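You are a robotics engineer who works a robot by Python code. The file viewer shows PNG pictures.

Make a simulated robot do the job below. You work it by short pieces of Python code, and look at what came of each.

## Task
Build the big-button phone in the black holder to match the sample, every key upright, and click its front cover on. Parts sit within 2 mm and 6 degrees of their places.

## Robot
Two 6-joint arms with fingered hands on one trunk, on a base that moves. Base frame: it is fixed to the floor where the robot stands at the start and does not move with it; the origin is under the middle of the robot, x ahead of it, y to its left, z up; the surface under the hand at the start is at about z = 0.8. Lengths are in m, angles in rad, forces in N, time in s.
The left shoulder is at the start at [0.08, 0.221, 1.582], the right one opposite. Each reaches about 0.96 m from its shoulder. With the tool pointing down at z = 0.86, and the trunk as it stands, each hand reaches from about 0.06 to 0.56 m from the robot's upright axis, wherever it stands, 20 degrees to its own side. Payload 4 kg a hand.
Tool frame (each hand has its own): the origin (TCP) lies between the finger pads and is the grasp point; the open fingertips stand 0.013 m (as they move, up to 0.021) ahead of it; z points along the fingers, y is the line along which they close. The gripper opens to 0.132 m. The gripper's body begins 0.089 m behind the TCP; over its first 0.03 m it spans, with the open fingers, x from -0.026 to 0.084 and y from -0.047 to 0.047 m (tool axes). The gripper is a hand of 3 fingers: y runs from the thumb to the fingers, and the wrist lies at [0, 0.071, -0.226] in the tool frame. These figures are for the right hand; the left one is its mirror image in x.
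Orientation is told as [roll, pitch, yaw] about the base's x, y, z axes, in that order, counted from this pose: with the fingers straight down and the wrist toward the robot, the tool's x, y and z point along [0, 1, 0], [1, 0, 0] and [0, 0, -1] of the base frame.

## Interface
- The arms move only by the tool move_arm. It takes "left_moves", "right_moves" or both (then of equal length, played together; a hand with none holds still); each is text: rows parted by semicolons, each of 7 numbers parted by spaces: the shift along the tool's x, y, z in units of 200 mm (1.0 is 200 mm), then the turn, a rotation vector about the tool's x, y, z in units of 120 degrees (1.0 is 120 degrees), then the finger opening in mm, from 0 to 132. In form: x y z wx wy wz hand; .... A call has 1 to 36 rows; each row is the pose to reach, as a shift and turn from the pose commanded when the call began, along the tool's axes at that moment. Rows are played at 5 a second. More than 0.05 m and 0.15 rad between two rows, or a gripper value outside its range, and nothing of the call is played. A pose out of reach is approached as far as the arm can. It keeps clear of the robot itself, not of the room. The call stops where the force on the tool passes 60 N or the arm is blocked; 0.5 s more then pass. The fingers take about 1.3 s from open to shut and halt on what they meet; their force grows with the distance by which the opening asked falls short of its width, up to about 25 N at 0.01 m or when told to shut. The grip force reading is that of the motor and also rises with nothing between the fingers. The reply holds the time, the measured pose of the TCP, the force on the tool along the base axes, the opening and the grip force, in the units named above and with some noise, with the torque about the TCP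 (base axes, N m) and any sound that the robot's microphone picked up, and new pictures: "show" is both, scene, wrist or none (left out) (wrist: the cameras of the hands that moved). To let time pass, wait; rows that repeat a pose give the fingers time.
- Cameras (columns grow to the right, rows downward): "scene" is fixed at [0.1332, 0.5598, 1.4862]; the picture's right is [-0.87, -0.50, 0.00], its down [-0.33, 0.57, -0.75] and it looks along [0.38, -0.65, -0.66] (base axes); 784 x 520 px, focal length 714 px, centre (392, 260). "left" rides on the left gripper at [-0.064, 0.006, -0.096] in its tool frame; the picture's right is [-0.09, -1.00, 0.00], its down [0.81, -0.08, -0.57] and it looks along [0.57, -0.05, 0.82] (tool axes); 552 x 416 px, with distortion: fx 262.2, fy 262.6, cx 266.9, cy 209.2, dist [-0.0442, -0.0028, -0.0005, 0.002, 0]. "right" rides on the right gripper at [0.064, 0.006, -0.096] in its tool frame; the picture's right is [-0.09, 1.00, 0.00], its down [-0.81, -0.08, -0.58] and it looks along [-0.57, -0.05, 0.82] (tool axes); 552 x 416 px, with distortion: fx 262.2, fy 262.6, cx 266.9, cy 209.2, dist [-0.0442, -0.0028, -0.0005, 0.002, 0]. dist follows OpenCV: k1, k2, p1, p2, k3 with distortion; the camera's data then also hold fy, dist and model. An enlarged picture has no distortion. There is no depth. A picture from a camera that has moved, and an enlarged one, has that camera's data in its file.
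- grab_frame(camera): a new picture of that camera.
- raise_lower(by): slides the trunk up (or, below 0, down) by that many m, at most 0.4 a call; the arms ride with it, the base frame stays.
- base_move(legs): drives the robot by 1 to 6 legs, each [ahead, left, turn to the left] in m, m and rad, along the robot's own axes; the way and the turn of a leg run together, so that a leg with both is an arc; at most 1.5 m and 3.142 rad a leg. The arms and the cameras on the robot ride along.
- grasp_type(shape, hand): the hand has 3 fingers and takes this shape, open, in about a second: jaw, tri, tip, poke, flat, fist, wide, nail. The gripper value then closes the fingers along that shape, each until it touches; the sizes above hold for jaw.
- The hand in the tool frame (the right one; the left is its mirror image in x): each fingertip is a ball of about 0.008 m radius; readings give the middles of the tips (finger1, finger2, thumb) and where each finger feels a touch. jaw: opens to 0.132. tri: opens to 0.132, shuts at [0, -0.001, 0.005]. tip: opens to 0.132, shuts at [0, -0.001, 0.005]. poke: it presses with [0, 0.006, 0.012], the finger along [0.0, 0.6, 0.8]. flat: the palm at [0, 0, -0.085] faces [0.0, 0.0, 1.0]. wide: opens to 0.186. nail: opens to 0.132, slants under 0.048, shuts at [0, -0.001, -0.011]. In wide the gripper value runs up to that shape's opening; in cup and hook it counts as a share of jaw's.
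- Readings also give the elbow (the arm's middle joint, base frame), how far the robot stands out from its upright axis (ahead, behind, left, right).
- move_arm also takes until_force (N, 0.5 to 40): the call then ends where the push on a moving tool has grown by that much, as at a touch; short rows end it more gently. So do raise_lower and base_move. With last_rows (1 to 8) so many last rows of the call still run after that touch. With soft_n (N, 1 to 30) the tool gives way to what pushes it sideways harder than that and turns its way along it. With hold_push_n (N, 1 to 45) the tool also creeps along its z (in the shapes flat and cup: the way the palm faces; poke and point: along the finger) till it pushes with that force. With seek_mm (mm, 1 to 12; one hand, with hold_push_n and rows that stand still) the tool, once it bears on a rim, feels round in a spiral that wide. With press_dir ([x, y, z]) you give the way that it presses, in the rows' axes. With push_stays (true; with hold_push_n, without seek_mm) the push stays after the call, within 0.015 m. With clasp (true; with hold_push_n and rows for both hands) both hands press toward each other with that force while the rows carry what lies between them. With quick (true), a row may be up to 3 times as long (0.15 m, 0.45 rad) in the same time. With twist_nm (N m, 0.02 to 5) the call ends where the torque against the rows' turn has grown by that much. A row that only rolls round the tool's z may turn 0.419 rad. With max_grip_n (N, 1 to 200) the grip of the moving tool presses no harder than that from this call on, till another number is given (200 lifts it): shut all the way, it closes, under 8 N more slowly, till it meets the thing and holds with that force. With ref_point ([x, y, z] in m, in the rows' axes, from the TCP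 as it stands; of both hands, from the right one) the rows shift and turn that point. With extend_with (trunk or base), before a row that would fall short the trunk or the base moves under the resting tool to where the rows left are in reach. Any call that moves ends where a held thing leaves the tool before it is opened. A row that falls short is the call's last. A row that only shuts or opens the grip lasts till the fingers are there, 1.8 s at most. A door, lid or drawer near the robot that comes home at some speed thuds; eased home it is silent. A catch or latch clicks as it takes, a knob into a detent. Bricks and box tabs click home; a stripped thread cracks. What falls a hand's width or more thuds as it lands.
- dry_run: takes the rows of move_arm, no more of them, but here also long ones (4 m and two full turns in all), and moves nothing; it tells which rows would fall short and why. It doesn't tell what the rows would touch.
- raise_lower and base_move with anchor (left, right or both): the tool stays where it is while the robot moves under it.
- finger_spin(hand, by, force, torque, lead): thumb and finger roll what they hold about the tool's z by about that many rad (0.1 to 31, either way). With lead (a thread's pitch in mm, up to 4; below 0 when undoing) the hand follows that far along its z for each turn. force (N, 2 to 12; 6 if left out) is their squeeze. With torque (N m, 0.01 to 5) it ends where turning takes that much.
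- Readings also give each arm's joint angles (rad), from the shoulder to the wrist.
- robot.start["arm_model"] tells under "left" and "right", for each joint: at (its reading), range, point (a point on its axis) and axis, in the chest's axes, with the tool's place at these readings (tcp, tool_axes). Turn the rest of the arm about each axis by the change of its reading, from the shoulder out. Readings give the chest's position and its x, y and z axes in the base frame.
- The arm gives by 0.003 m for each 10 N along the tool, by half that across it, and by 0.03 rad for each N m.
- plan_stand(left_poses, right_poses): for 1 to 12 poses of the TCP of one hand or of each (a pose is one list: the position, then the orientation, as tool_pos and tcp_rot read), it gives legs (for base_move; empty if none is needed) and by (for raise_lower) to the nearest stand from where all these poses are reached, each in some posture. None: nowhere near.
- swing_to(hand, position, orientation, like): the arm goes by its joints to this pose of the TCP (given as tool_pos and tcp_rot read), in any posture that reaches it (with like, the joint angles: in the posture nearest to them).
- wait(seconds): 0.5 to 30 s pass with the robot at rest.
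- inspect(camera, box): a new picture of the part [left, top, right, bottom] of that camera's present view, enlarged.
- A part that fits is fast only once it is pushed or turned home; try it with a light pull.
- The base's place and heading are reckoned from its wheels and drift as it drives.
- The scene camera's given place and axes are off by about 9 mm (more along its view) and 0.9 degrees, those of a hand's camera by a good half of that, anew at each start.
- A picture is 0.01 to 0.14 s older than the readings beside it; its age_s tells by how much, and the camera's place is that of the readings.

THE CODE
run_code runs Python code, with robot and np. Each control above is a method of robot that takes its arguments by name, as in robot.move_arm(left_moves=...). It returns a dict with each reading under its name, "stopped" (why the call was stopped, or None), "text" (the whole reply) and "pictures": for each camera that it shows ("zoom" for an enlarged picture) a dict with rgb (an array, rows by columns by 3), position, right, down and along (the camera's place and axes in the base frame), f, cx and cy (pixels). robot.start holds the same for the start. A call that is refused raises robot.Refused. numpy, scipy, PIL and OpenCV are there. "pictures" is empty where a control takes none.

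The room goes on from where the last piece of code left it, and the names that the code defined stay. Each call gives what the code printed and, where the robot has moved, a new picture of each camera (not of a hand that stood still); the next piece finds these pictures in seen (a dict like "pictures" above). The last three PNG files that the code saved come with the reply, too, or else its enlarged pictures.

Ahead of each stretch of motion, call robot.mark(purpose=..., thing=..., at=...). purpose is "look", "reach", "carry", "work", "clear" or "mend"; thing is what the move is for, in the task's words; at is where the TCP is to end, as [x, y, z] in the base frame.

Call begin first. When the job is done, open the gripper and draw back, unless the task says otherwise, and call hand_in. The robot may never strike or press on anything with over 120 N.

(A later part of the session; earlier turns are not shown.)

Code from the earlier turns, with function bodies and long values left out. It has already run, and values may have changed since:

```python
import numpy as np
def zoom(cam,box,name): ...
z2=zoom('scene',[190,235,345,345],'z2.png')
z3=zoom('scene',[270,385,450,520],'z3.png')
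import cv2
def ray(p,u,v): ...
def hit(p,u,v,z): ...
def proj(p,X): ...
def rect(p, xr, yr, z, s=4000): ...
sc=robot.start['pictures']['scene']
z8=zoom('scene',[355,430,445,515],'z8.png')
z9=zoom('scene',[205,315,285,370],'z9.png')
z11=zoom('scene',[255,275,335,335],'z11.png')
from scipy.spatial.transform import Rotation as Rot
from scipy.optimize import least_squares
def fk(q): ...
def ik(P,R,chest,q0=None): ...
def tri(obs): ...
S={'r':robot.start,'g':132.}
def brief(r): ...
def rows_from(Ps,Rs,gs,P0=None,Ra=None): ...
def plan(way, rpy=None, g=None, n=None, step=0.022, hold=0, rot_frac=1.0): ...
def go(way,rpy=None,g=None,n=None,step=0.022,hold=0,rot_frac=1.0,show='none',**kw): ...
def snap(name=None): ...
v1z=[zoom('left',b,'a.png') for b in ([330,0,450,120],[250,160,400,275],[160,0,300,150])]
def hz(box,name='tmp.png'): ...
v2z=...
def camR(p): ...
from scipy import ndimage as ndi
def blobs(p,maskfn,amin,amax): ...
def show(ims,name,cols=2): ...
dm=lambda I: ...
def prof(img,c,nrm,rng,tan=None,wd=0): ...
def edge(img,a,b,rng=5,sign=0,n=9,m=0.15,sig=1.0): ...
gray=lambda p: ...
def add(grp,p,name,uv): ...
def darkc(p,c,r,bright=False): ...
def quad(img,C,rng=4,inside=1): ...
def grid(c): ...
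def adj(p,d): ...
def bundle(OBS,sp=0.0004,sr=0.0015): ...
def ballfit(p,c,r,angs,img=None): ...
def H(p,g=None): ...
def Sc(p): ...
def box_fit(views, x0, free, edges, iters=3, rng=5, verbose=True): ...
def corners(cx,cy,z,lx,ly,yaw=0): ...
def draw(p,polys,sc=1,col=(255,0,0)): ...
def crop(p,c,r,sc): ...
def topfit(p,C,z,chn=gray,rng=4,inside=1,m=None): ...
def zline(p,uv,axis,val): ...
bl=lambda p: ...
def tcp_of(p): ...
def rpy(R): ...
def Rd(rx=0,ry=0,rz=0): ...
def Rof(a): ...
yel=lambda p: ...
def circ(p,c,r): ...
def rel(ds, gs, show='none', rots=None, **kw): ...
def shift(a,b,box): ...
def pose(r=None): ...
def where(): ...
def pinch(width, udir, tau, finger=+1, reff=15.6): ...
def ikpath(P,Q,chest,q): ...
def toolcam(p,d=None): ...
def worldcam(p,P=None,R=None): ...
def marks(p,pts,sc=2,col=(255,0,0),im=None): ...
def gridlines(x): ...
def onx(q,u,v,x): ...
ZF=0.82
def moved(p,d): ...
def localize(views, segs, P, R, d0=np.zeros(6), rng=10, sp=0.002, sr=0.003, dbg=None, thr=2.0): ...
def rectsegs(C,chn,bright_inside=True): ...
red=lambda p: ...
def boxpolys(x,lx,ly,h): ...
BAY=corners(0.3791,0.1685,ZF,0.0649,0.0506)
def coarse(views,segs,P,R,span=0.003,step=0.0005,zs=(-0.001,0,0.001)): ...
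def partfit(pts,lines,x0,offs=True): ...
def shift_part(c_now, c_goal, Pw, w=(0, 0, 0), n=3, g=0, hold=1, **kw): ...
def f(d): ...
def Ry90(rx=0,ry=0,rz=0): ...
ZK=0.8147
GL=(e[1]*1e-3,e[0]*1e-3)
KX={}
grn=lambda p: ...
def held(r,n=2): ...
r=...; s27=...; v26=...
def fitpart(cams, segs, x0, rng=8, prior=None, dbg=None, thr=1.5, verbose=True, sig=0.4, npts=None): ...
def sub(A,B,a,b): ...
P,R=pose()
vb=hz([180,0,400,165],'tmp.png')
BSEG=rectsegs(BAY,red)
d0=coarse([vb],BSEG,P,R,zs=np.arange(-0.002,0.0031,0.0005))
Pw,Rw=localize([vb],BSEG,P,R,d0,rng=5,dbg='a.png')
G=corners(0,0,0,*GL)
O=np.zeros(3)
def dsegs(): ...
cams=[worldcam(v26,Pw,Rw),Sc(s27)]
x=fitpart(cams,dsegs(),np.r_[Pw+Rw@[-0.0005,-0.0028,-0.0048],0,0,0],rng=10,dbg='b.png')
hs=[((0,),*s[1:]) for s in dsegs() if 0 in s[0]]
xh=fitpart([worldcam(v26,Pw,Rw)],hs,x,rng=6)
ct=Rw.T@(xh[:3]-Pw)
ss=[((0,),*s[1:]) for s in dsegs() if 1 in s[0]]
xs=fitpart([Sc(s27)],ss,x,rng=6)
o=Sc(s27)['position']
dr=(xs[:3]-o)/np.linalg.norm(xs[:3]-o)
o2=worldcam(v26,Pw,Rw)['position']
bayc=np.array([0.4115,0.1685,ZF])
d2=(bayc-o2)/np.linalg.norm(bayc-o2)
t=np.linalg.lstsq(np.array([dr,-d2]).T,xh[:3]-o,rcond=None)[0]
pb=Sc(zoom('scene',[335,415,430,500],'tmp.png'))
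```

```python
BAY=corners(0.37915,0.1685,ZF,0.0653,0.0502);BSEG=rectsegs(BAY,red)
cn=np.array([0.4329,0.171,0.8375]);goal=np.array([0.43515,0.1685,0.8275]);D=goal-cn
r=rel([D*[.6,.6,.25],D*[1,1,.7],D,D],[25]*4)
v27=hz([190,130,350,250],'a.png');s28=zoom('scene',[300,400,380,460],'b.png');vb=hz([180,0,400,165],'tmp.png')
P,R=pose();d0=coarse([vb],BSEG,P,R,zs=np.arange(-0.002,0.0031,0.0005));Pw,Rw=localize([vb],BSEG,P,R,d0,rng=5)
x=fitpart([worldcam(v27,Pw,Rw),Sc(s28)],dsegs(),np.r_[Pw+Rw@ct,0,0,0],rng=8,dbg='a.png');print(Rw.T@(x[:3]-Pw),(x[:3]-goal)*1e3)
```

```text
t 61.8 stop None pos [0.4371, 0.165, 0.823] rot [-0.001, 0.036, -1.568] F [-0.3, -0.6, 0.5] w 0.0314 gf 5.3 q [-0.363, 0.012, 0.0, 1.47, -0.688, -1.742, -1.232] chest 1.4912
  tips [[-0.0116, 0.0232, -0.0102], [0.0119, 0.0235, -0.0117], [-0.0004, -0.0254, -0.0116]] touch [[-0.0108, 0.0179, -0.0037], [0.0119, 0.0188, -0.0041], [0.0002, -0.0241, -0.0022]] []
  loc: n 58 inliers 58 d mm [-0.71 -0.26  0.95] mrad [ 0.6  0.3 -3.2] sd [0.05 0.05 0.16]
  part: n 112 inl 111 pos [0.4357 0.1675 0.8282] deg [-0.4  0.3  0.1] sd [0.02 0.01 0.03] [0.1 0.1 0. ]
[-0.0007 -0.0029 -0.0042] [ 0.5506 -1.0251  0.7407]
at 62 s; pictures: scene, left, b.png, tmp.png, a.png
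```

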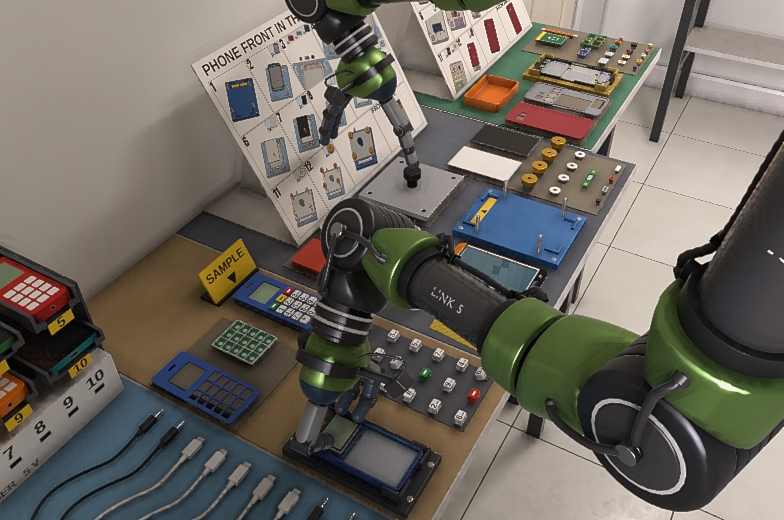

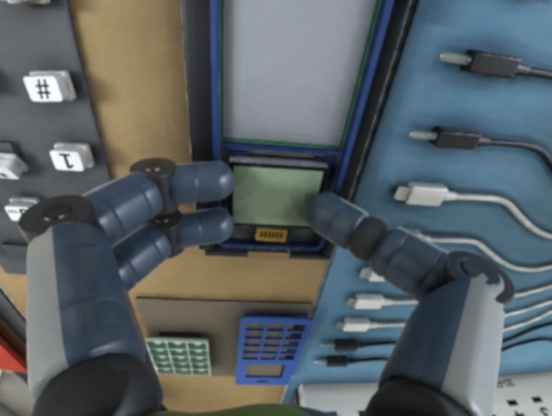

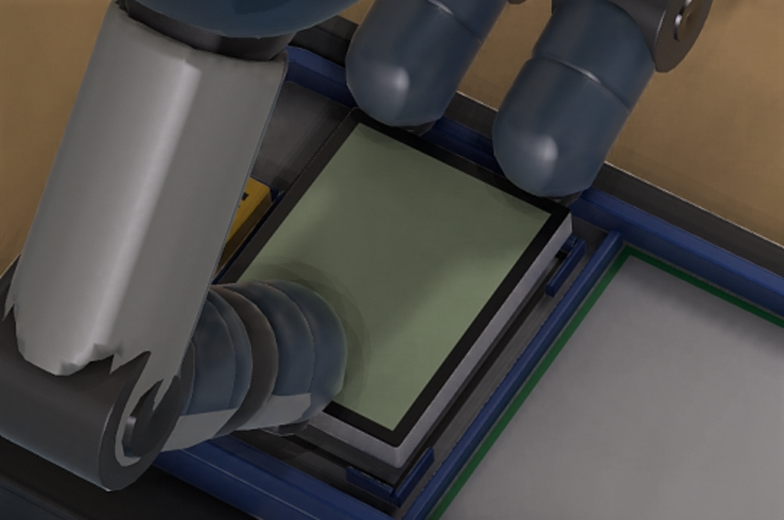

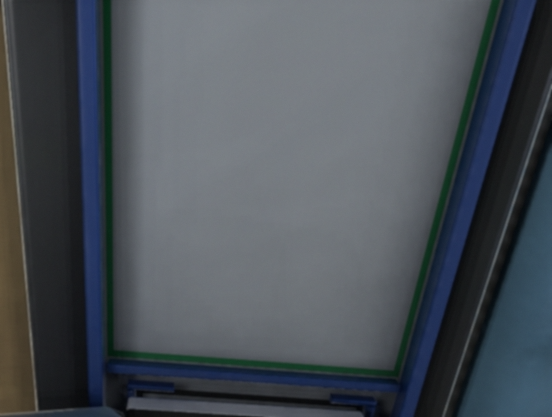

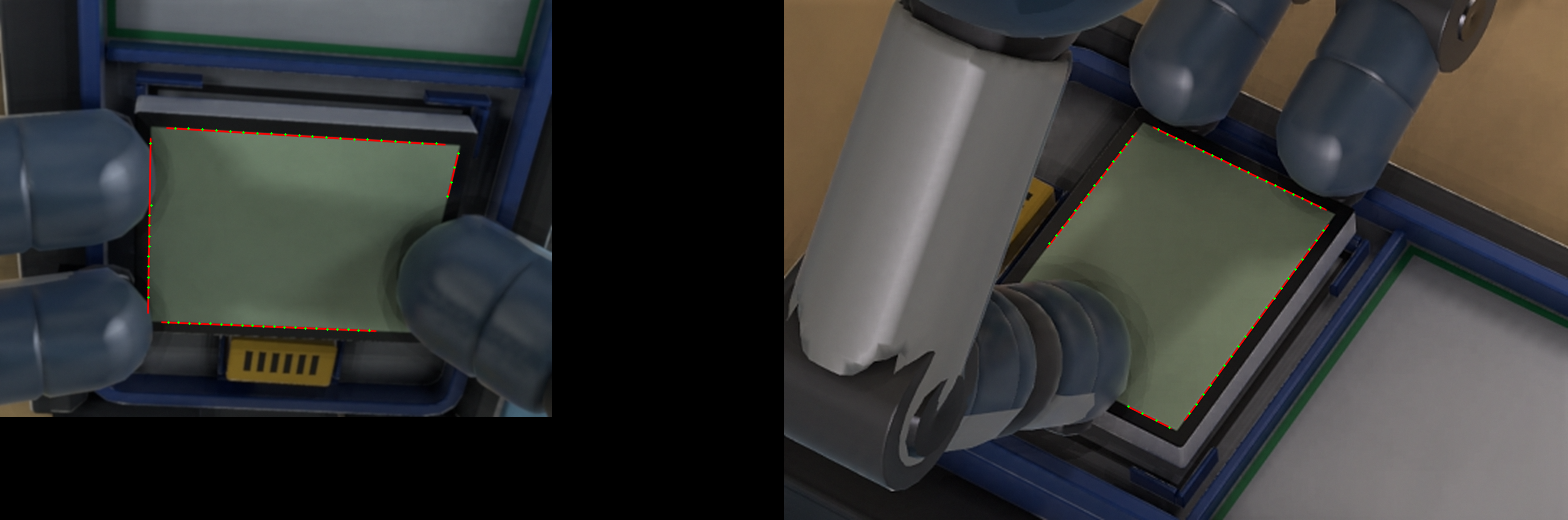

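```python
D=np.array([-0.00045,0.0008,-0.0013]);x_prev=x.copy()
r=rel([D,D],[25]*2)
v27=hz([190,130,350,250],'a.png');s28=zoom('scene',[300,400,380,460],'b.png');vb=hz([180,0,400,165],'tmp.png')
P,R=pose();d0=coarse([vb],BSEG,P,R,zs=np.arange(-0.002,0.0031,0.0005));Pw,Rw=localize([vb],BSEG,P,R,d0,rng=5)
x=fitpart([worldcam(v27,Pw,Rw),Sc(s28)],dsegs(),np.r_[Pw+Rw@ct,0,0,0],rng=8);print(Rw.T@(x[:3]-Pw),'err',(x[:3]-goal)*1e3,'moved',(x-x_prev)[:3]*1e3)
```

```text
t 62.3 stop None pos [0.4378, 0.1658, 0.8217] rot [-0.001, 0.036, -1.568] F [0.0, -0.1, -0.1] w 0.0314 gf 4.2 q [-0.36, 0.01, 0.0, 1.464, -0.688, -1.737, -1.232] chest 1.4912
  tips [[-0.0116, 0.0232, -0.0102], [0.0119, 0.0235, -0.0117], [-0.0004, -0.0254, -0.0116]] touch [[-0.0112, 0.0179, -0.0045], [0.0114, 0.0179, -0.0038], [0.0004, -0.0242, -0.0024]] []
  loc: n 58 inliers 58 d mm [-1.52  0.21  0.64] mrad [ 0.4  0.2 -3.2] sd [0.05 0.05 0.16]
  part: n 112 inl 111 pos [0.4356 0.1688 0.8266] deg [-0.3  0.3  0.1] sd [0.02 0.01 0.03] [0.1 0.1 0. ]
[-0.0007 -0.0029 -0.0042] err [ 0.4003  0.2521 -0.8558] moved [-0.1503  1.2772 -1.5965]
at 62 s; pictures: scene, a.png, b.png, tmp.png
```

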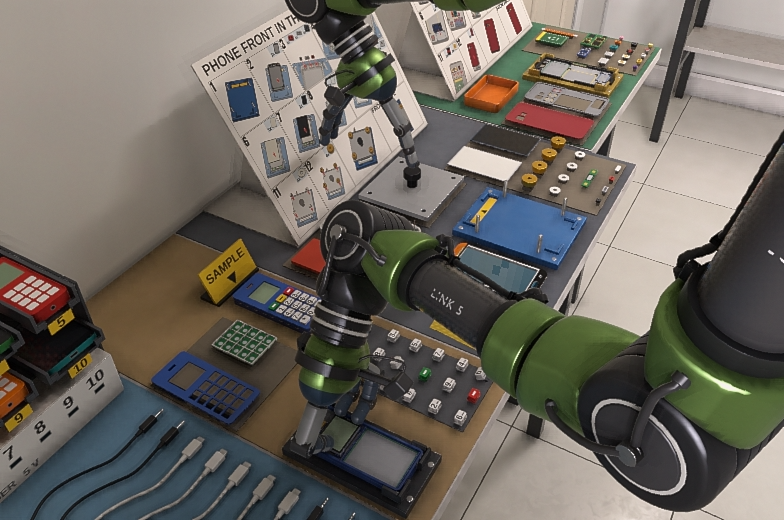

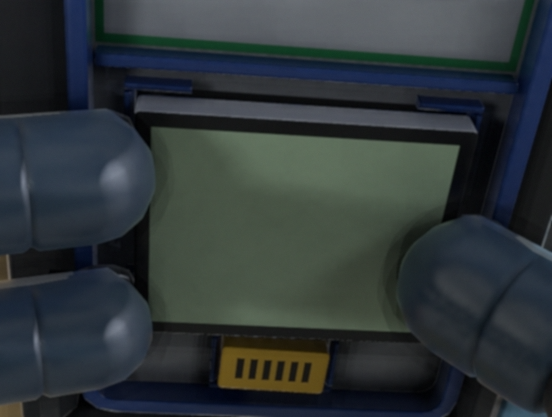

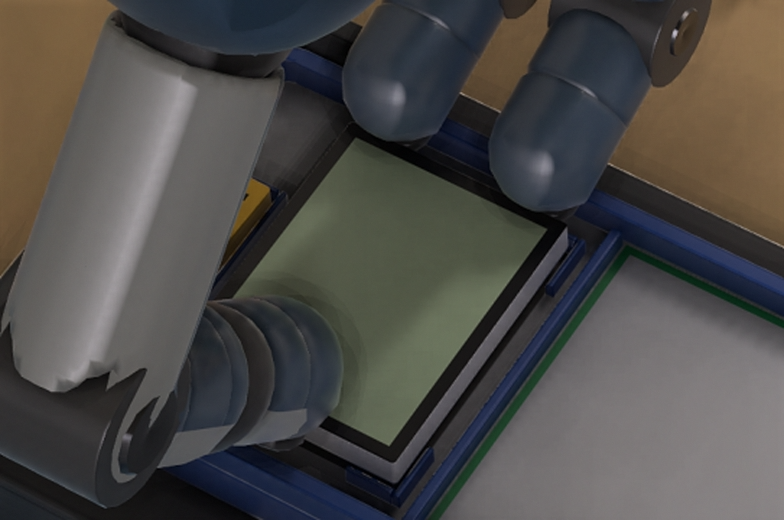

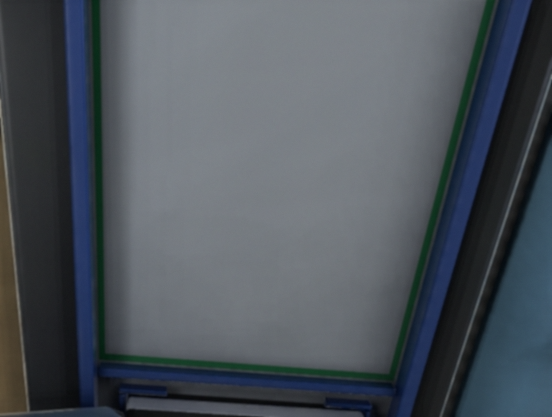

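```python
robot.mark(purpose='clear',thing='display',at=[0.437,0.166,0.84])
r=rel([(0,0,0),(0,0,0.005),(0,0,0.016)],[40,42,44])
s29=zoom('scene',[300,400,380,460],'b.png');v28=hz([190,100,350,220],'a.png')
G=corners(0,0,0,*GL)
P,R=pose();vb=hz([180,0,400,165],'tmp.png');d0=coarse([vb],BSEG,P,R,zs=np.arange(-0.002,0.0031,0.0005));Pw,Rw=localize([vb],BSEG,P,R,d0,rng=5)
x=fitpart([worldcam(v28,Pw,Rw),Sc(s29)],[((0,),*sub(G[i],G[(i+1)%4],.05,.95),gray,O) for i in range(4)]+[((1,),*sub(G[1],G[2],.05,.95),gray,O),((1,),*sub(G[2],G[3],.05,.95),gray,O)],np.r_[0.43515,0.1685,0.824,0,0,0],rng=8)
f0=hit(Sc(sc),297,245,0.801);t0=zline(Sc(sc),(193,64),1,f0[1]);print('stand',f0,t0,'z at x=0.725',f0[2]+(0.725-f0[0])*(t0[2]-f0[2])/(t0[0]-f0[0]))
```

```text
t 64.0 stop None pos [0.4373, 0.1654, 0.8383] rot [-0.001, 0.036, -1.568] F [0.4, -0.2, 0.8] w 0.0446 gf 0.0 q [-0.36, 0.002, 0.0, 1.524, -0.693, -1.773, -1.264] chest 1.4912
  tips [[-0.012, 0.0302, -0.0104], [0.0122, 0.0293, -0.0108], [0.0001, -0.0316, -0.0126]] touch None []
  loc: n 58 inliers 58 d mm [-1.26  0.78  0.05] mrad [ 0.9  0.  -3.2] sd [0.08 0.07 0.17]
  part: n 110 inl 110 pos [0.4355 0.1685 0.8241] deg [-0.2  0.4 -0.5] sd [0.02 0.01 0.03] [0.1 0.1 0.1]
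stand [ 0.6933 -0.1057  0.801 ] [ 0.8386 -0.1057  1.0657] z at x=0.725 0.8587102726517026
at 64 s; pictures: scene, left, b.png, a.png, tmp.png
```

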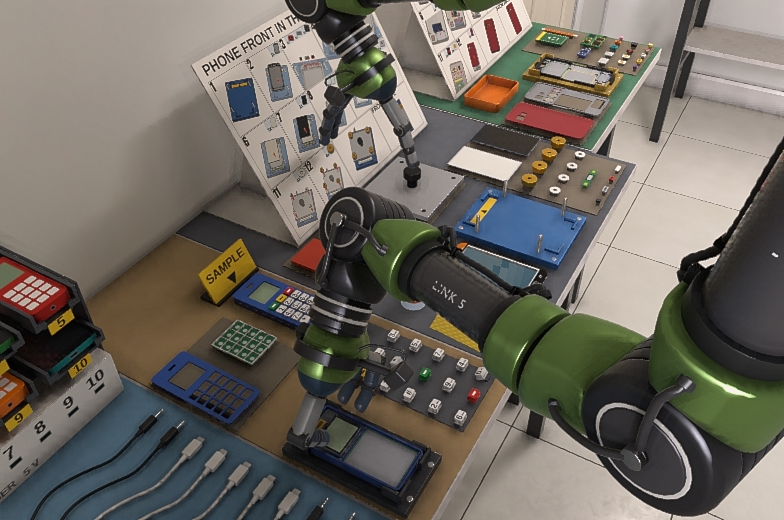

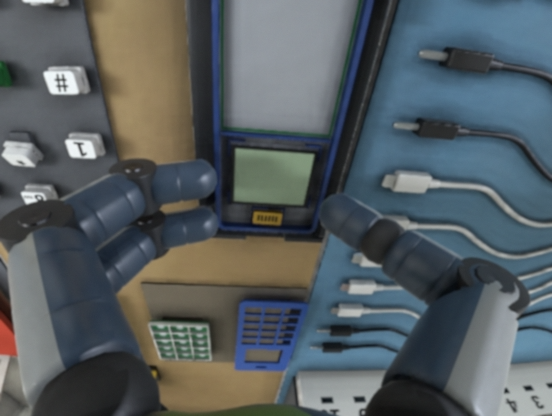

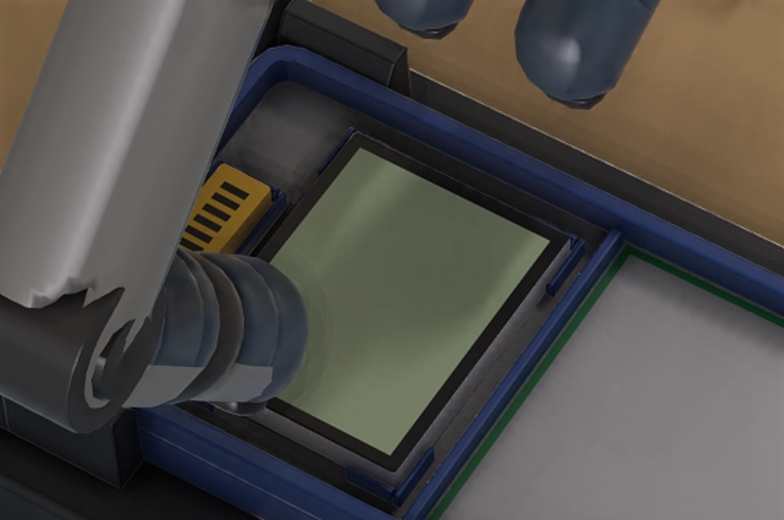

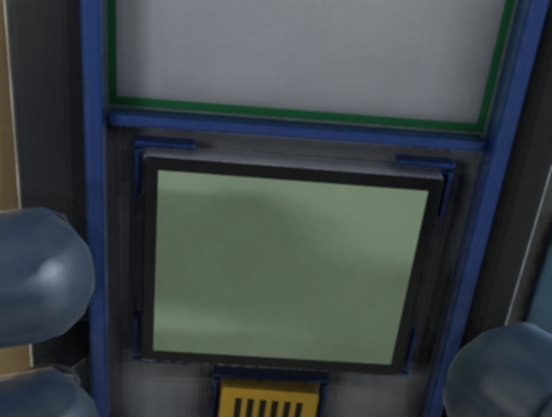

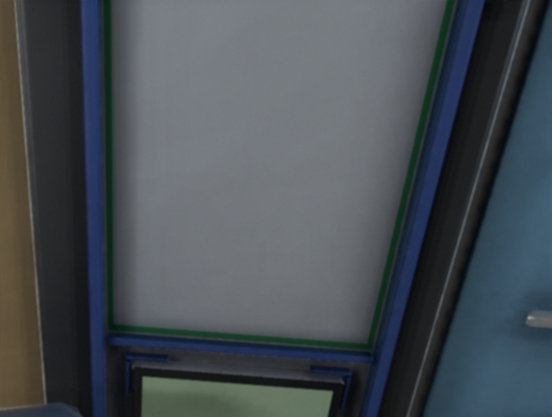

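```python
Q=Ry90(rx=np.radians(2));qn=np.array(S['r']['left_joint angles'])
for dz in[-0.09,-0.11,-0.13,-0.15]:
    print(dz,[ikpath(np.array(P),Q,np.array([0.005,0,1.582+dz]),qn)[0][[3,5]].round(2).tolist() for P in[(0.626,0.10,0.809),(0.626,0.10,0.865),(0.626,0.186,0.81),(0.379,0.167,0.825),(0.40,0.167,0.86)]])
BC=np.array([0.6259,0.1021,0.815])
robot.mark(purpose='reach',thing='key board',at=[0.626,0.0995,0.81])
P,R=pose();way=[P+[0.01,0,0.045],(0.56,0.11,0.885),(0.626,0.0995,0.872)]
rows,g=plan(way,Q,48,n=11);n=len(rows.split(';'))
rr='; '.join('0 0 0 0 0 0 %.0f'%max(50,132-12*(i+1)) for i in range(n))
print(robot.dry_run(left_moves=rows,right_moves=rr)['text'])
```

```text
-0.09 [[0.21, -1.31], [0.58, -1.57], [0.21, -1.27], [1.61, -1.78], [1.67, -1.84]]
-0.11 [[0.21, -1.36], [0.72, -1.64], [0.55, -1.42], [1.68, -1.82], [1.74, -1.89]]
-0.13 [[0.39, -1.48], [0.83, -1.71], [0.71, -1.5], [1.74, -1.87], [1.8, -1.93]]
-0.15 [[0.61, -1.58], [0.92, -1.76], [0.83, -1.57], [1.8, -1.91], [1.85, -1.97]]
every row is in reach
left fingertips at the last pose, as now bent (base frame): [[0.613, 0.069, 0.882], [0.637, 0.069, 0.882], [0.625, 0.13, 0.885]]
right fingertips at the last pose, as now bent (base frame): [[0.711, -0.223, 0.918], [0.711, -0.247, 0.918], [0.562, -0.235, 0.92]]
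at 64 s; pictures: scene
```

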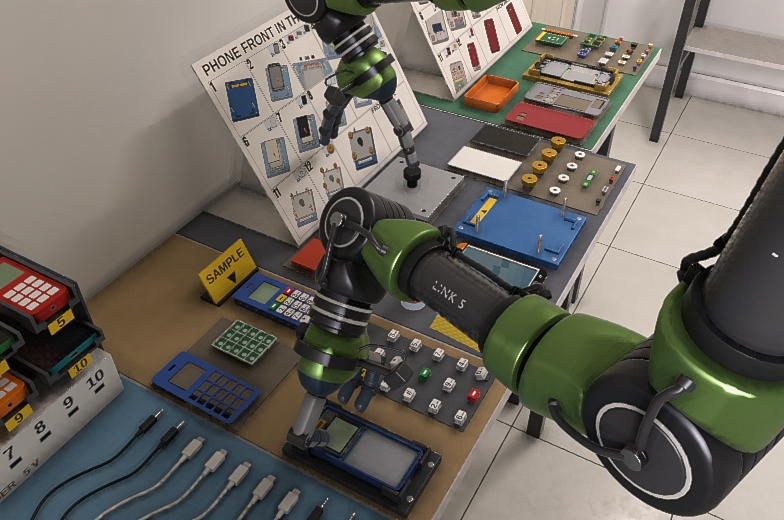

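```python
ps=Sc(z11);h2=H(v2z['sample'],'v2')
print('G',tri([(ps,*darkc(ps,(208,266),(24,22),True)),(h2,*darkc(h2,(284,172),(13,20),True))]))
print('Y',tri([(ps,*darkc(ps,(273,200),(24,22))),(h2,*darkc(h2,(260,226),(11,16)))]))
print('window corners',tri([(ps,268,112),(h2,287,280)]),tri([(ps,126,51),(h2,386,286)]),tri([(ps,131,252),(h2,331,168)]))
pz=Sc(z2)
for z in (0.8135,0.8145):print(z,hit(pz,300,352,z),hit(pz,560,443,z),hit(pz,640,390,z))
pc_=Sc(zoom('scene',[145,345,270,432],'a.png'));h1=H(v1z[1],'v1')
print('cover slot',tri([(pc_,*darkc(pc_,(107,104),(30,25))),(h1,*darkc(h1,(322,366),(20,8)))]))
```

```text
G (array([0.6312, 0.0324, 0.818 ]), [array([-2.3, -1.2]), array([-1.4, -0. ])])
Y (array([0.6312, 0.0154, 0.818 ]), [array([-2.3, -1.1]), array([-1.4,  0.1])])
window corners (array([ 0.6462, -0.0023,  0.8163]), [array([-5.9, -2.8]), array([-3.7, -0.2])]) (array([0.6691, 0.0039, 0.8254]), [array([-6.7, -7. ]), array([-5.6, -2.1])]) (array([0.6455, 0.034 , 0.8155]), [array([-2.5, -1.7]), array([-1.7, -0.2])])
0.8135 [0.66   0.0524 0.8135] [0.5732 0.0449 0.8135] [0.5654 0.0165 0.8135]
0.8145 [0.6592 0.0531 0.8145] [0.5725 0.0457 0.8145] [0.5648 0.0173 0.8145]
cover slot (array([0.6876, 0.1849, 0.8104]), [array([13.4, 18.9]), array([-2.4, 13. ])])
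at 64 s; pictures: a.png
```

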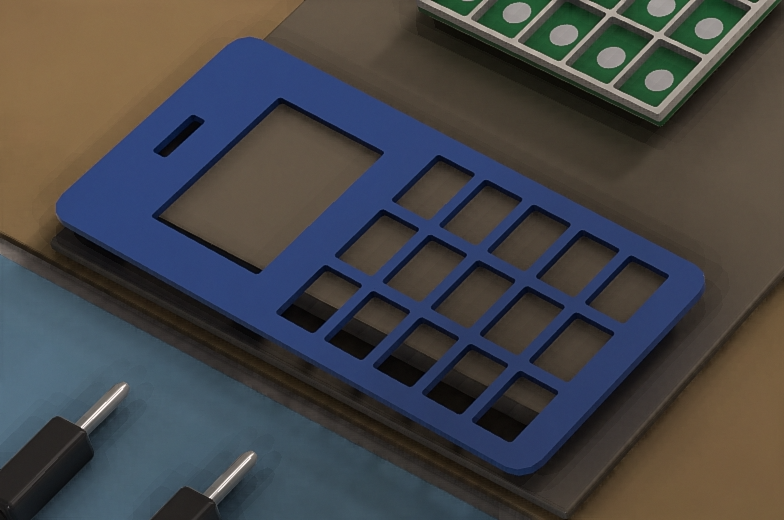

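```python
r=robot.move_arm(left_moves=rows,right_moves=rr,show='none');S['r']=r;S['g']=48;brief(r)
r=robot.raise_lower(by=-0.05);S['r']=r;brief(r);print(r['right_tool_pos'],r['right_wrist_force'],r['left_fingertips'])
v29=hz([170,100,390,265],'a.png');s30=zoom('scene',[195,295,300,375],'b.png')
```

```text
t 67.1 stop None pos [0.626, 0.1002, 0.8711] rot [-0.001, 0.036, -1.568] F [-0.5, -0.1, -0.2] w 0.0475 gf 0.0 q [-0.353, 0.635, 0.0, 0.705, -0.681, -1.625, -1.152] chest 1.4903
t 68.4 stop None pos [0.625, 0.1007, 0.8229] rot [-0.001, 0.036, -1.568] F [-0.3, -0.5, -0.2] w 0.0475 gf 0.1 q [-0.353, 0.632, 0.0, 0.714, -0.681, -1.628, -1.155] chest 1.4399
[0.6386, -0.2364, 0.8721] [-0.1, -0.9, -0.8] [[-0.012, 0.0324, -0.011], [0.0124, 0.0313, -0.011], [0.0003, -0.0332, -0.0125]]
at 68 s; pictures: scene, right, left, a.png, b.png
```

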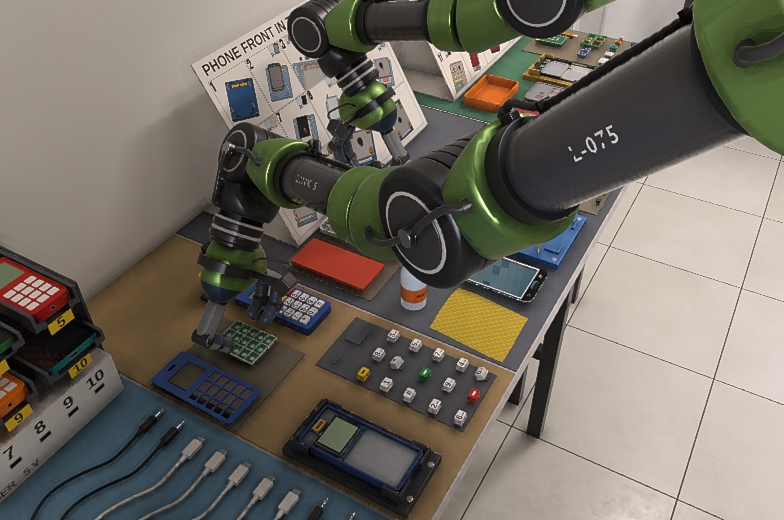

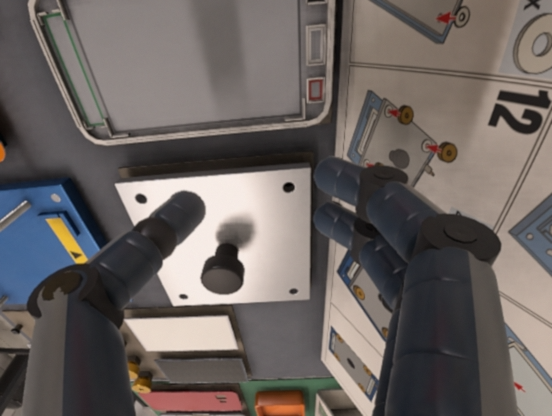

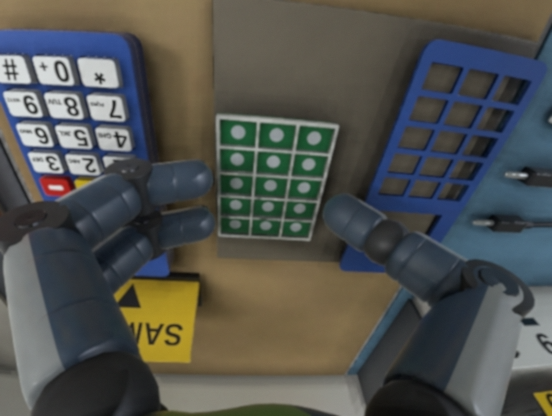

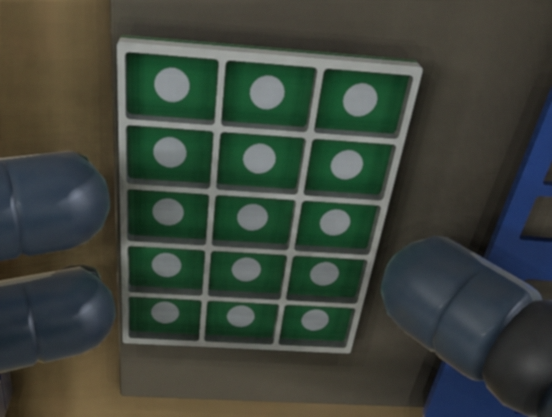

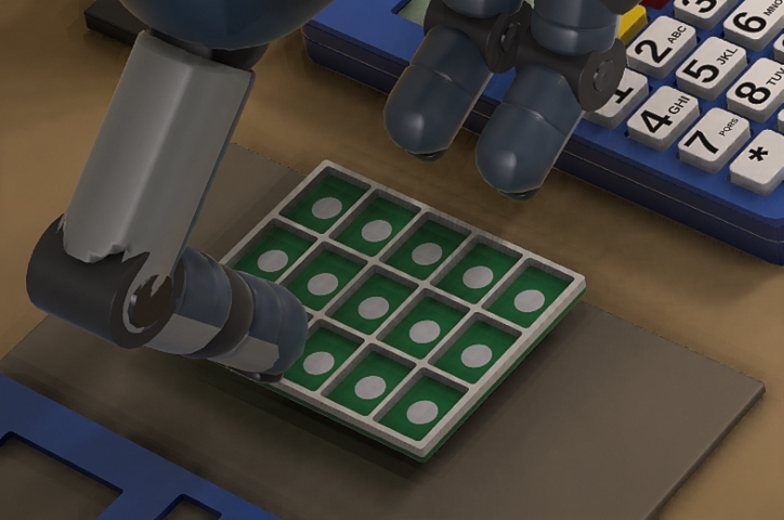

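```python
PX,PY=0.01302,0.01705
DOT=np.array([[i*PX,j*PY,0] for i in range(2,-3,-1) for j in(1,0,-1)])  # row 0 is at +x, column 0 at +y (left)
def Tx(x,X):return x[:3]+np.array(X)@Rot.from_rotvec(x[3:]).as_matrix().T
def finddots(p,x,skip=(),rng=0.0012):
    img=red(p);out=[]
    for k,D in enumerate(DOT):
        if k in skip:continue
        c=Tx(x,D);M=Rot.from_rotvec(x[3:]).as_matrix()
        for it in range(3):
            an=np.arange(16)*np.pi/8;U=np.stack([np.cos(an),np.sin(an),0*an],1)@M.T;rr=np.arange(0.0008,0.0052,0.00005)
            uv=proj(p,(c+rr[None,:,None]*U[:,None]).reshape(-1,3))
            if uv.min()<1 or uv[:,0].max()>img.shape[1]-2 or uv[:,1].max()>img.shape[0]-2:c=None;break
            v=ndi.map_coordinates(img,[uv[:,1],uv[:,0]],order=1).reshape(16,-1);g=-ndi.gaussian_filter1d(v,3,axis=1,order=1)
            i=np.clip(g.argmax(1),1,len(rr)-2);a=np.arange(16);ri=rr[i]+0.00005*0.5*(g[a,i-1]-g[a,i+1])/(g[a,i-1]-2*g[a,i]+g[a,i+1]-1e-9)
            A=np.stack([np.cos(an),np.sin(an),np.ones(16)],1);s=np.linalg.lstsq(A,ri,rcond=None)[0];c=c+M@[s[0],s[1],0]
        if c is not None and np.std(ri-A@s)<0.00008 and 0.0022<s[2]<0.0036 and g.max(1).min()>0.8:out.append((k,*proj(p,c)[0],s[2]))
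    return np.array(out).reshape(-1,4)
def dotfit(cams,x0,skip=None):
    x=np.array(x0,float)
    for it in range(2):
        Ds=[finddots(c,x,skip[k] if skip else ()) for k,c in enumerate(cams)]
        f=lambda y:np.concatenate([(proj(c,Tx(y,DOT[D[:,0].astype(int)]))-D[:,1:3]).ravel()/0.2 for c,D in zip(cams,Ds) if len(D)]+[(y-x0)/np.array([.005]*3+[.1]*3)])
        s=least_squares(f,x,x_scale=[1e-3]*3+[.03]*3,loss='soft_l1');x=s.x
    print('  dots',[len(D) for D in Ds],'rms px',round(0.2*np.sqrt(np.mean(s.fun[:-6]**2)),2),'pos',x[:3],'deg',np.degrees(x[3:]).round(2));return x
P,R=pose();hc=worldcam(v29,P,R)
xb=dotfit([Sc(z9)],np.array([0.6259,0.1021,0.8125,0,0,0]))
xb=np.array([0.6259,0.1021,0.8125,0,0,0])
xh=dotfit([hc],np.r_[hit(hc,252,217,0.812),0,0,0])
print('tool frame',R.T@(xh[:3]-P))
# profiles across the frame's top at several heights
def cross(p,x,axis,other,z,lo,hi):
    t=np.arange(lo,hi,0.00002);X=np.zeros((len(t),3));X[:,axis]=t;X[:,1-axis]=other;X[:,2]=z
    uv=proj(p,Tx(x,X));v=ndi.map_coordinates(red(p),[uv[:,1],uv[:,0]],order=1);g=ndi.gaussian_filter1d(v,5,order=1)
    from scipy.signal import find_peaks
    return [(round(t[i]*1e3,2),'+' if g[i]>0 else '-') for i in find_peaks(np.abs(g),height=0.8)[0]]
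for z in(0.0022,0.0025):
    print(z,'y',cross(hc,xh,1,-2*PX+0.0042,z,-0.03,0.03));print(z,'x',cross(hc,xh,0,0.005,z,-0.038,0.038))
    print(z,'scene y',cross(Sc(z9),xb,1,0.0042,z,-0.03,0.03));print(z,'scene x',cross(Sc(z9),xb,0,0.005,z,-0.038,0.038))
```

```text
dots [15] rms px 0.02 pos [0.6252 0.1028 0.8135] deg [-0.03  0.   -0.08]
  dots [15] rms px 0.03 pos [0.6261 0.1022 0.8125] deg [ 0.07  0.21 -0.  ]
tool frame [ 0.0011 -0.0011  0.0104]
0.0022 y [(np.float64(-26.34), '+'), (np.float64(-24.94), '-'), (np.float64(-9.12), '+'), (np.float64(-7.88), '-'), (np.float64(7.96), '+'), (np.float64(9.16), '-'), (np.float64(24.26), '+'), (np.float64(25.06), '+'), (np.float64(26.4), '-')]
0.0022 x [(np.float64(-34.24), '+'), (np.float64(-33.54), '+'), (np.float64(-31.9), '-'), (np.float64(-20.98), '+'), (np.float64(-20.02), '+'), (np.float64(-18.86), '-'), (np.float64(-8.2), '+'), (np.float64(-7.0), '+'), (np.float64(-5.8), '-'), (np.float64(4.54), '+'), (np.float64(6.1), '+'), (np.float64(7.28), '-'), (np.float64(19.06), '+'), (np.float64(20.34), '-'), (np.float64(32.1), '+'), (np.float64(33.74), '-')]
0.0022 scene y [(np.float64(-26.5), '+'), (np.float64(-25.26), '-'), (np.float64(-23.34), '-'), (np.float64(-9.22), '+'), (np.float64(-8.16), '-'), (np.float64(-6.3), '-'), (np.float64(7.84), '+'), (np.float64(8.9), '-'), (np.float64(10.64), '-'), (np.float64(24.9), '+'), (np.float64(26.16), '-'), (np.float64(27.6), '-'), (np.float64(28.68), '-')]
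0.0022 scene x [(np.float64(-36.26), '+'), (np.float64(-35.84), '-'), (np.float64(-35.06), '+'), (np.float64(-33.46), '+'), (np.float64(-31.9), '-'), (np.float64(-21.58), '+'), (np.float64(-19.94), '+'), (np.float64(-18.88), '-'), (np.float64(-8.6), '+'), (np.float64(-6.86), '+'), (np.float64(-5.82), '-'), (np.float64(4.4), '+'), (np.float64(6.2), '+'), (np.float64(7.22), '-'), (np.float64(17.4), '+'), (np.float64(19.22), '+'), (np.float64(20.26), '-'), (np.float64(30.44), '+'), (np.float64(32.28), '+'), (np.float64(33.82), '-')]
0.0025 y [(np.float64(-26.3), '+'), (np.float64(-24.9), '-'), (np.float64(-9.12), '+'), (np.float64(-7.9), '-'), (np.float64(7.9), '+'), (np.float64(9.1), '-'), (np.float64(24.14), '+'), (np.float64(24.94), '+'), (np.float64(26.3), '-')]
0.0025 x [(np.float64(-34.32), '+'), (np.float64(-33.64), '+'), (np.float64(-31.98), '-'), (np.float64(-21.1), '+'), (np.float64(-20.14), '+'), (np.float64(-19.0), '-'), (np.float64(-8.32), '+'), (np.float64(-7.16), '+'), (np.float64(-5.96), '-'), (np.float64(4.36), '+'), (np.float64(5.9), '+'), (np.float64(7.08), '-'), (np.float64(18.82), '+'), (np.float64(20.1), '-'), (np.float64(31.84), '+'), (np.float64(33.52), '-')]
0.0025 scene y [(np.float64(-26.26), '+'), (np.float64(-25.02), '-'), (np.float64(-9.04), '+'), (np.float64(-7.96), '-'), (np.float64(8.02), '+'), (np.float64(9.1), '-'), (np.float64(25.1), '+'), (np.float64(26.34), '-'), (np.float64(27.82), '-'), (np.float64(28.5), '+'), (np.float64(28.9), '-')]
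0.0025 scene x [(np.float64(-36.46), '+'), (np.float64(-36.04), '-'), (np.float64(-35.26), '+'), (np.float64(-33.66), '+'), (np.float64(-32.12), '-'), (np.float64(-21.8), '+'), (np.float64(-20.12), '+'), (np.float64(-19.08), '-'), (np.float64(-8.78), '+'), (np.float64(-7.06), '+'), (np.float64(-6.04), '-'), (np.float64(4.2), '+'), (np.float64(5.96), '+'), (np.float64(7.02), '-'), (np.float64(17.18), '+'), (np.float64(19.0), '+'), (np.float64(20.06), '-'), (np.float64(30.16), '+'), (np.float64(32.04), '+'), (np.float64(33.58), '-')]
at 68 s; pictures: none, as the robot has not moved
```

```python
top=Tx(xh,[0,0,0.0025]);goal=top-R@np.array([0,-0.0026,-0.0052]);D=goal-P;print(D)
r=rel([D*[.7,.7,.3],D*[1,1,.75],D,D,D],[48,48,48,48,35],max_grip_n=6)
v30=hz([170,110,390,275],'a.png');s31=zoom('scene',[195,295,300,375],'b.png')
```

```text
[ 0.0011 -0.0009 -0.0132]
t 70.5 stop None pos [0.6273, 0.0991, 0.8084] rot [0.0, 0.037, -1.567] F [0.0, 0.6, 3.9] w 0.0418 gf 4.7 q [-0.353, 0.672, 0.0, 0.6, -0.679, -1.573, -1.108] chest 1.4399
  tips [[-0.0124, 0.0282, -0.0116], [0.0115, 0.0274, -0.0102], [-0.0002, -0.0295, -0.0132]] touch [[-0.0119, 0.0227, -0.0065], [0.0123, 0.0234, -0.006], [0.0005, -0.0303, -0.0033]] []
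at 71 s; pictures: scene, left, a.png, b.png
```

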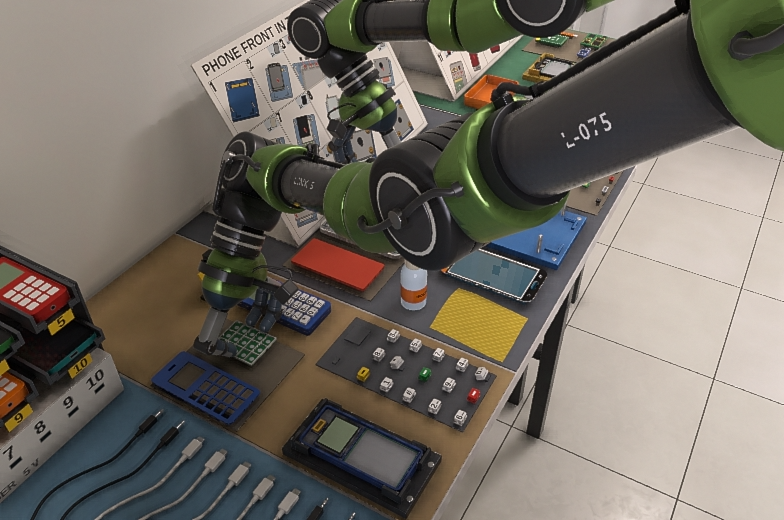

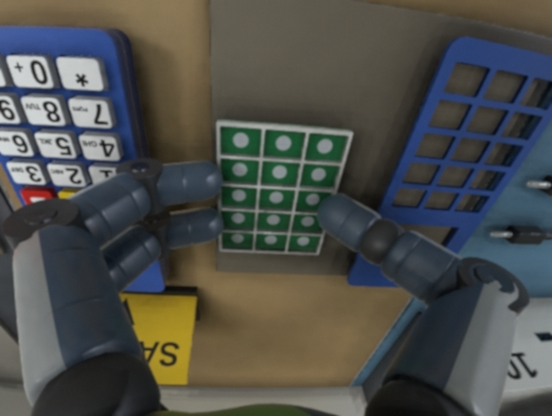

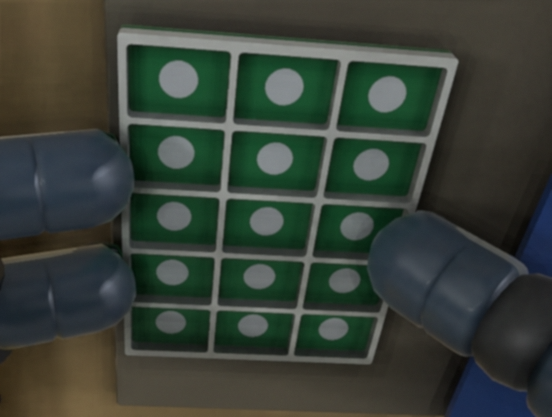

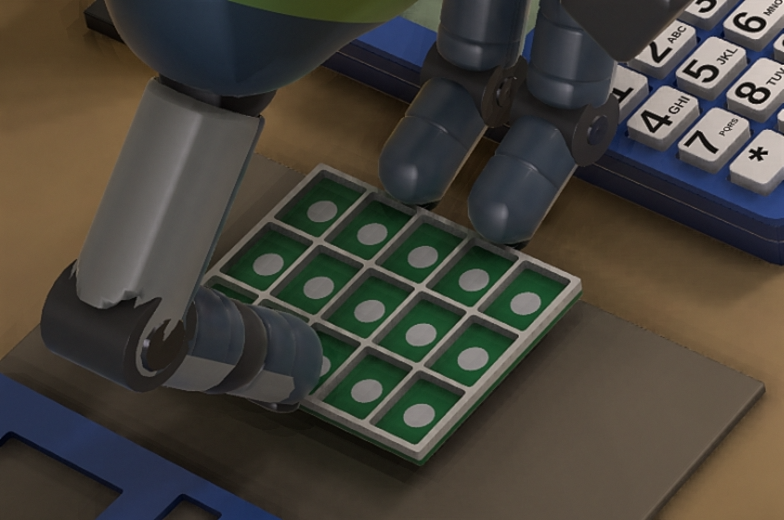

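```python
robot.mark(purpose='carry',thing='key board',at=[0.3795,0.166,0.823])
r=rel([(0,0,0.003),(0,0,0.009),(0,0,0.016)],[35]*3)
if held(r,3):
    P,R=pose();T=np.array([0.3803,0.1655,0.833])
    r=go([P+[-0.02,0.005,0.035],T+[0.02,-0.005,0.03],T],Ry90(rx=np.radians(2)),35,n=14,hold=2);print(r.get('left_touch'))
    v31=hz([170,110,390,275],'a.png');s32=zoom('scene',[320,405,440,500],'b.png')
```

```text
t 71.6 stop None pos [0.6268, 0.0982, 0.8252] rot [-0.001, 0.033, -1.567] F [0.4, -0.3, -0.7] w 0.0412 gf 5.8 q [-0.353, 0.635, 0.0, 0.714, -0.681, -1.632, -1.157] chest 1.4399
  tips [[-0.0121, 0.0265, -0.0114], [0.013, 0.0263, -0.011], [-0.0002, -0.0295, -0.0132]] touch [[-0.0118, 0.0231, -0.0038], [0.0124, 0.0236, -0.0039], [0.0001, -0.0286, -0.0027]] []
t 75.7 stop None pos [0.3799, 0.1682, 0.8301] rot [-0.002, 0.034, -1.577] F [0.3, 0.2, 0.0] w 0.0412 gf 5.4 q [-0.412, -0.152, 0.0, 1.805, -0.709, -1.899, -1.314] chest 1.4406
[[-0.0133, 0.0236, -0.0044], [0.0123, 0.0234, -0.0024], [0.0007, -0.0293, -0.0022]]
at 76 s; pictures: scene, left, a.png, b.png
```

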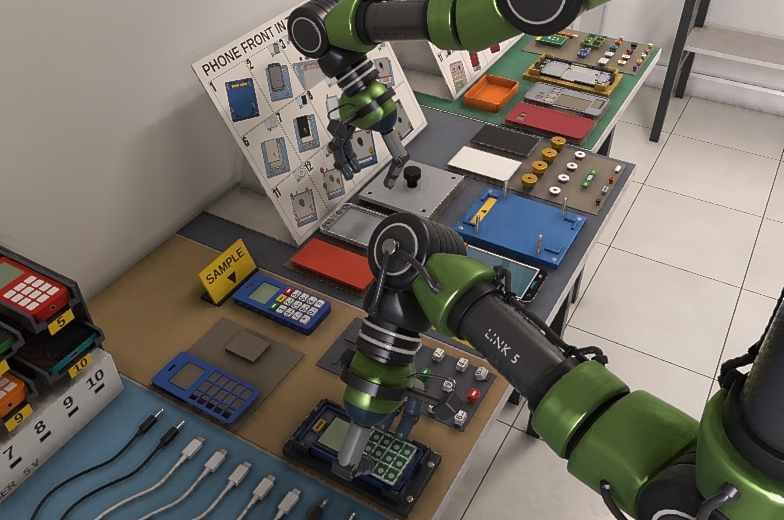

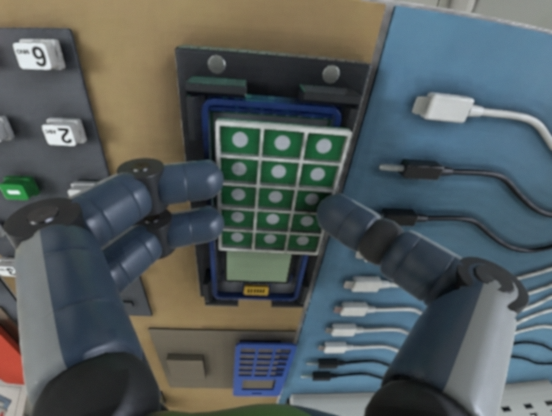

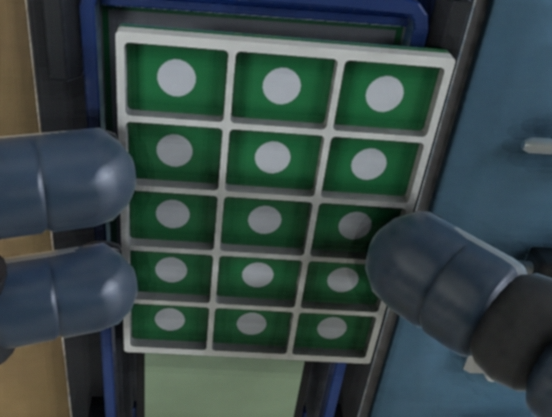

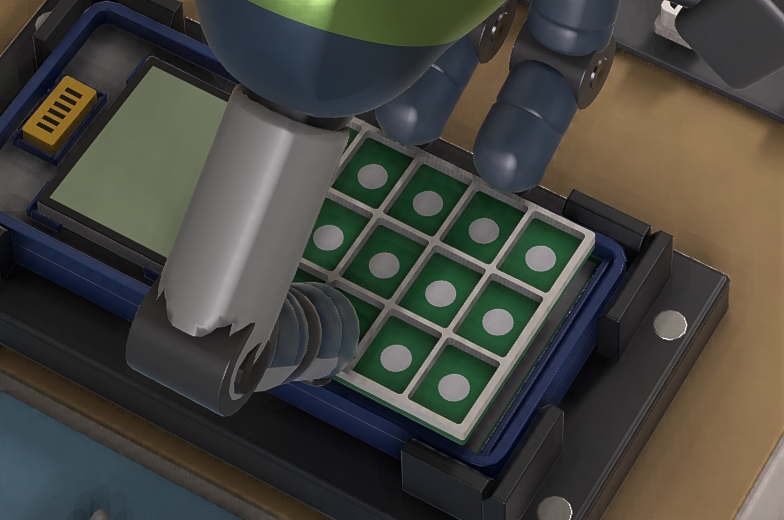

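```python
XD=x.copy();GW=Tx(XD,corners(0,0,0,*GL));gc=GW.mean(0)
def keysegs(k,c=None,yaw=0,sides=(0,1,2,3)):
    c=KX[k] if c is None else c;C=corners(*c,0.0097,0.0137,yaw);chn={'G':grn,'R':red,'Y':red}.get(k,gray)
    return [(*sub(C[i],C[(i+1)%4],0.2,0.8),chn,np.array(c)) for i in sides]
KX['#']=np.array([0.3967,0.0694,ZK])
P,R=pose()
va=hz([205,235,315,315],'tmp.png');vk=hz([0,20,130,160],'tmp.png')
SG=[(*sub(GW[0],GW[1],.05,.95),gray,gc),(*sub(GW[1],GW[2],.03,.55),gray,gc),(*sub(GW[3],GW[0],.45,.97),gray,gc)]+keysegs('6',sides=(1,2,0))+keysegs('2',sides=(1,2,0))
d0=coarse([va,vk],SG,P,R,zs=np.arange(-0.002,0.0031,0.0005));Pw,Rw=localize([va,vk],SG,P,R,d0,rng=5,dbg='a.png')
hc=worldcam(v31,Pw,Rw)
xh=dotfit([hc],np.r_[hit(hc,264,219,Pw[2]+0.002),0,0,0]);xs=dotfit([hc,Sc(s32)],xh);ct=Rw.T@(xh[:3]-Pw);print(ct)
pb=Sc(z8);cc=Sc(z3)
for nm,p in[('z8',pb)]:
    t=np.arange(0.335,0.352,0.00002);uv=proj(p,np.stack([t,0*t+0.155,0*t+ZF],1));v=ndi.map_coordinates(red(p),[uv[:,1],uv[:,0]],order=1);print([(round(a,4),int(b)) for a,b in zip(t[::15],v[::15])][25:])
```

```text
loc: n 58 inliers 58 d mm [-0.27  1.43  1.26] mrad [-1.6 -0.9 -2.5] sd [0.1  0.07 0.09]
  dots [13] rms px 0.02 pos [0.3793 0.1727 0.8335] deg [ 0.91  0.3  -0.28]
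  dots [13, 10] rms px 0.14 pos [0.3793 0.1727 0.8335] deg [ 0.87  0.25 -0.28]
[-0.0003 -0.0031 -0.002 ]
[(np.float64(0.3425), 59), (np.float64(0.3428), 57), (np.float64(0.3431), 57), (np.float64(0.3434), 43), (np.float64(0.3437), 30), (np.float64(0.344), 15), (np.float64(0.3443), 17), (np.float64(0.3446), 65), (np.float64(0.3449), 64), (np.float64(0.3452), 55), (np.float64(0.3455), 50), (np.float64(0.3458), 54), (np.float64(0.3461), 54), (np.float64(0.3464), 58), (np.float64(0.3467), 103), (np.float64(0.347), 119), (np.float64(0.3473), 123), (np.float64(0.3476), 128), (np.float64(0.3479), 130), (np.float64(0.3482), 132), (np.float64(0.3485), 136), (np.float64(0.3488), 137), (np.float64(0.3491), 138), (np.float64(0.3494), 139), (np.float64(0.3497), 141), (np.float64(0.35), 143), (np.float64(0.3503), 145), (np.float64(0.3506), 147), (np.float64(0.3509), 147), (np.float64(0.3512), 148), (np.float64(0.3515), 148), (np.float64(0.3518), 147)]
at 76 s; pictures: tmp.png, a.png
```

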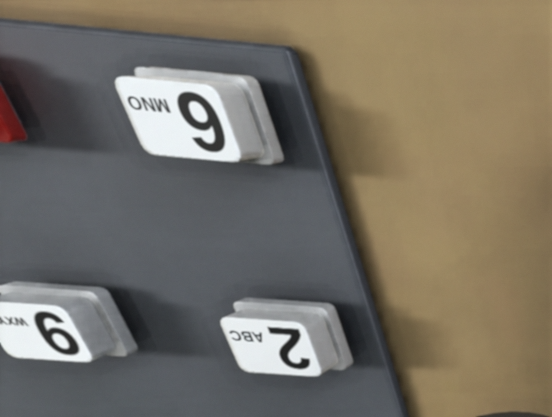

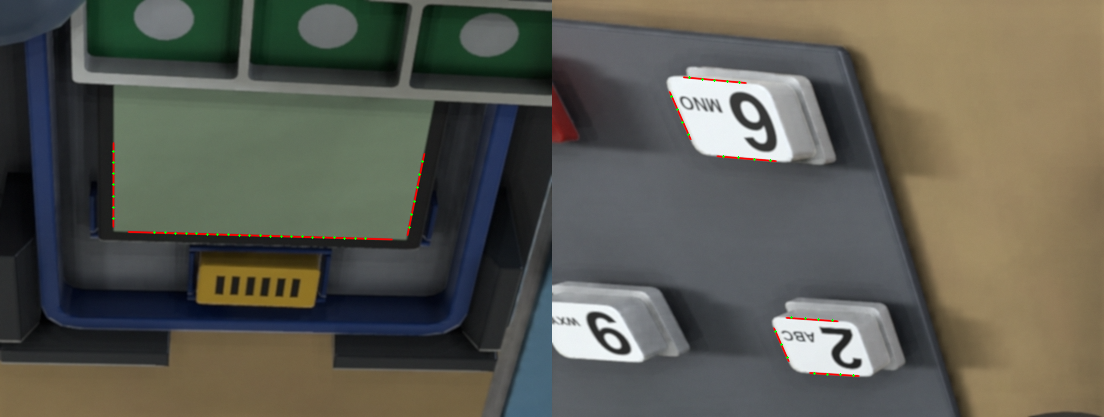

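```python
BG=np.array([0.3792,0.1685,0.8272])
r=shift_part(xs[:3],BG+[0,0.0004,0],Pw,-xs[3:],n=3,g=35,hold=2)
def board_now(x0):
    P,R=pose();va=hz([205,235,315,315],'tmp.png');vk=hz([0,20,130,160],'tmp.png');v=hz([170,110,390,275],'a.png');s=zoom('scene',[320,405,440,500],'b.png')
    d0=coarse([va,vk],SG,P,R,zs=np.arange(-0.002,0.0031,0.0005));Pw,Rw=localize([va,vk],SG,P,R,d0,rng=5)
    x=dotfit([worldcam(v,Pw,Rw),Sc(s)],np.r_[Pw+Rw@ct,0,0,0]);return x,Pw,Rw
xs2,Pw,Rw=board_now(xs);print('err',(xs2[:3]-BG)*1e3)
```

```text
t 76.8 stop None pos [0.3804, 0.1647, 0.8251] rot [0.007, 0.024, -1.575] F [0.6, 0.2, -0.4] w 0.0412 gf 6.1 q [-0.419, -0.154, 0.0, 1.792, -0.691, -1.885, -1.292] chest 1.4406
  tips [[-0.0121, 0.0265, -0.0114], [0.013, 0.0263, -0.011], [-0.0002, -0.0295, -0.0132]] touch [[-0.0127, 0.0228, -0.0045], [0.0117, 0.0226, -0.0029], [0.0007, -0.0297, -0.0025]] []
  loc: n 59 inliers 59 d mm [-0.98  0.17  0.49] mrad [-4.3  1.1 -3.3] sd [0.09 0.07 0.08]
  dots [14, 9] rms px 0.15 pos [0.3791 0.1679 0.8276] deg [ 0.11 -0.1  -0.23]
err [-0.0613 -0.5612  0.4178]
at 77 s; pictures: scene, left, tmp.png, a.png, b.png
```

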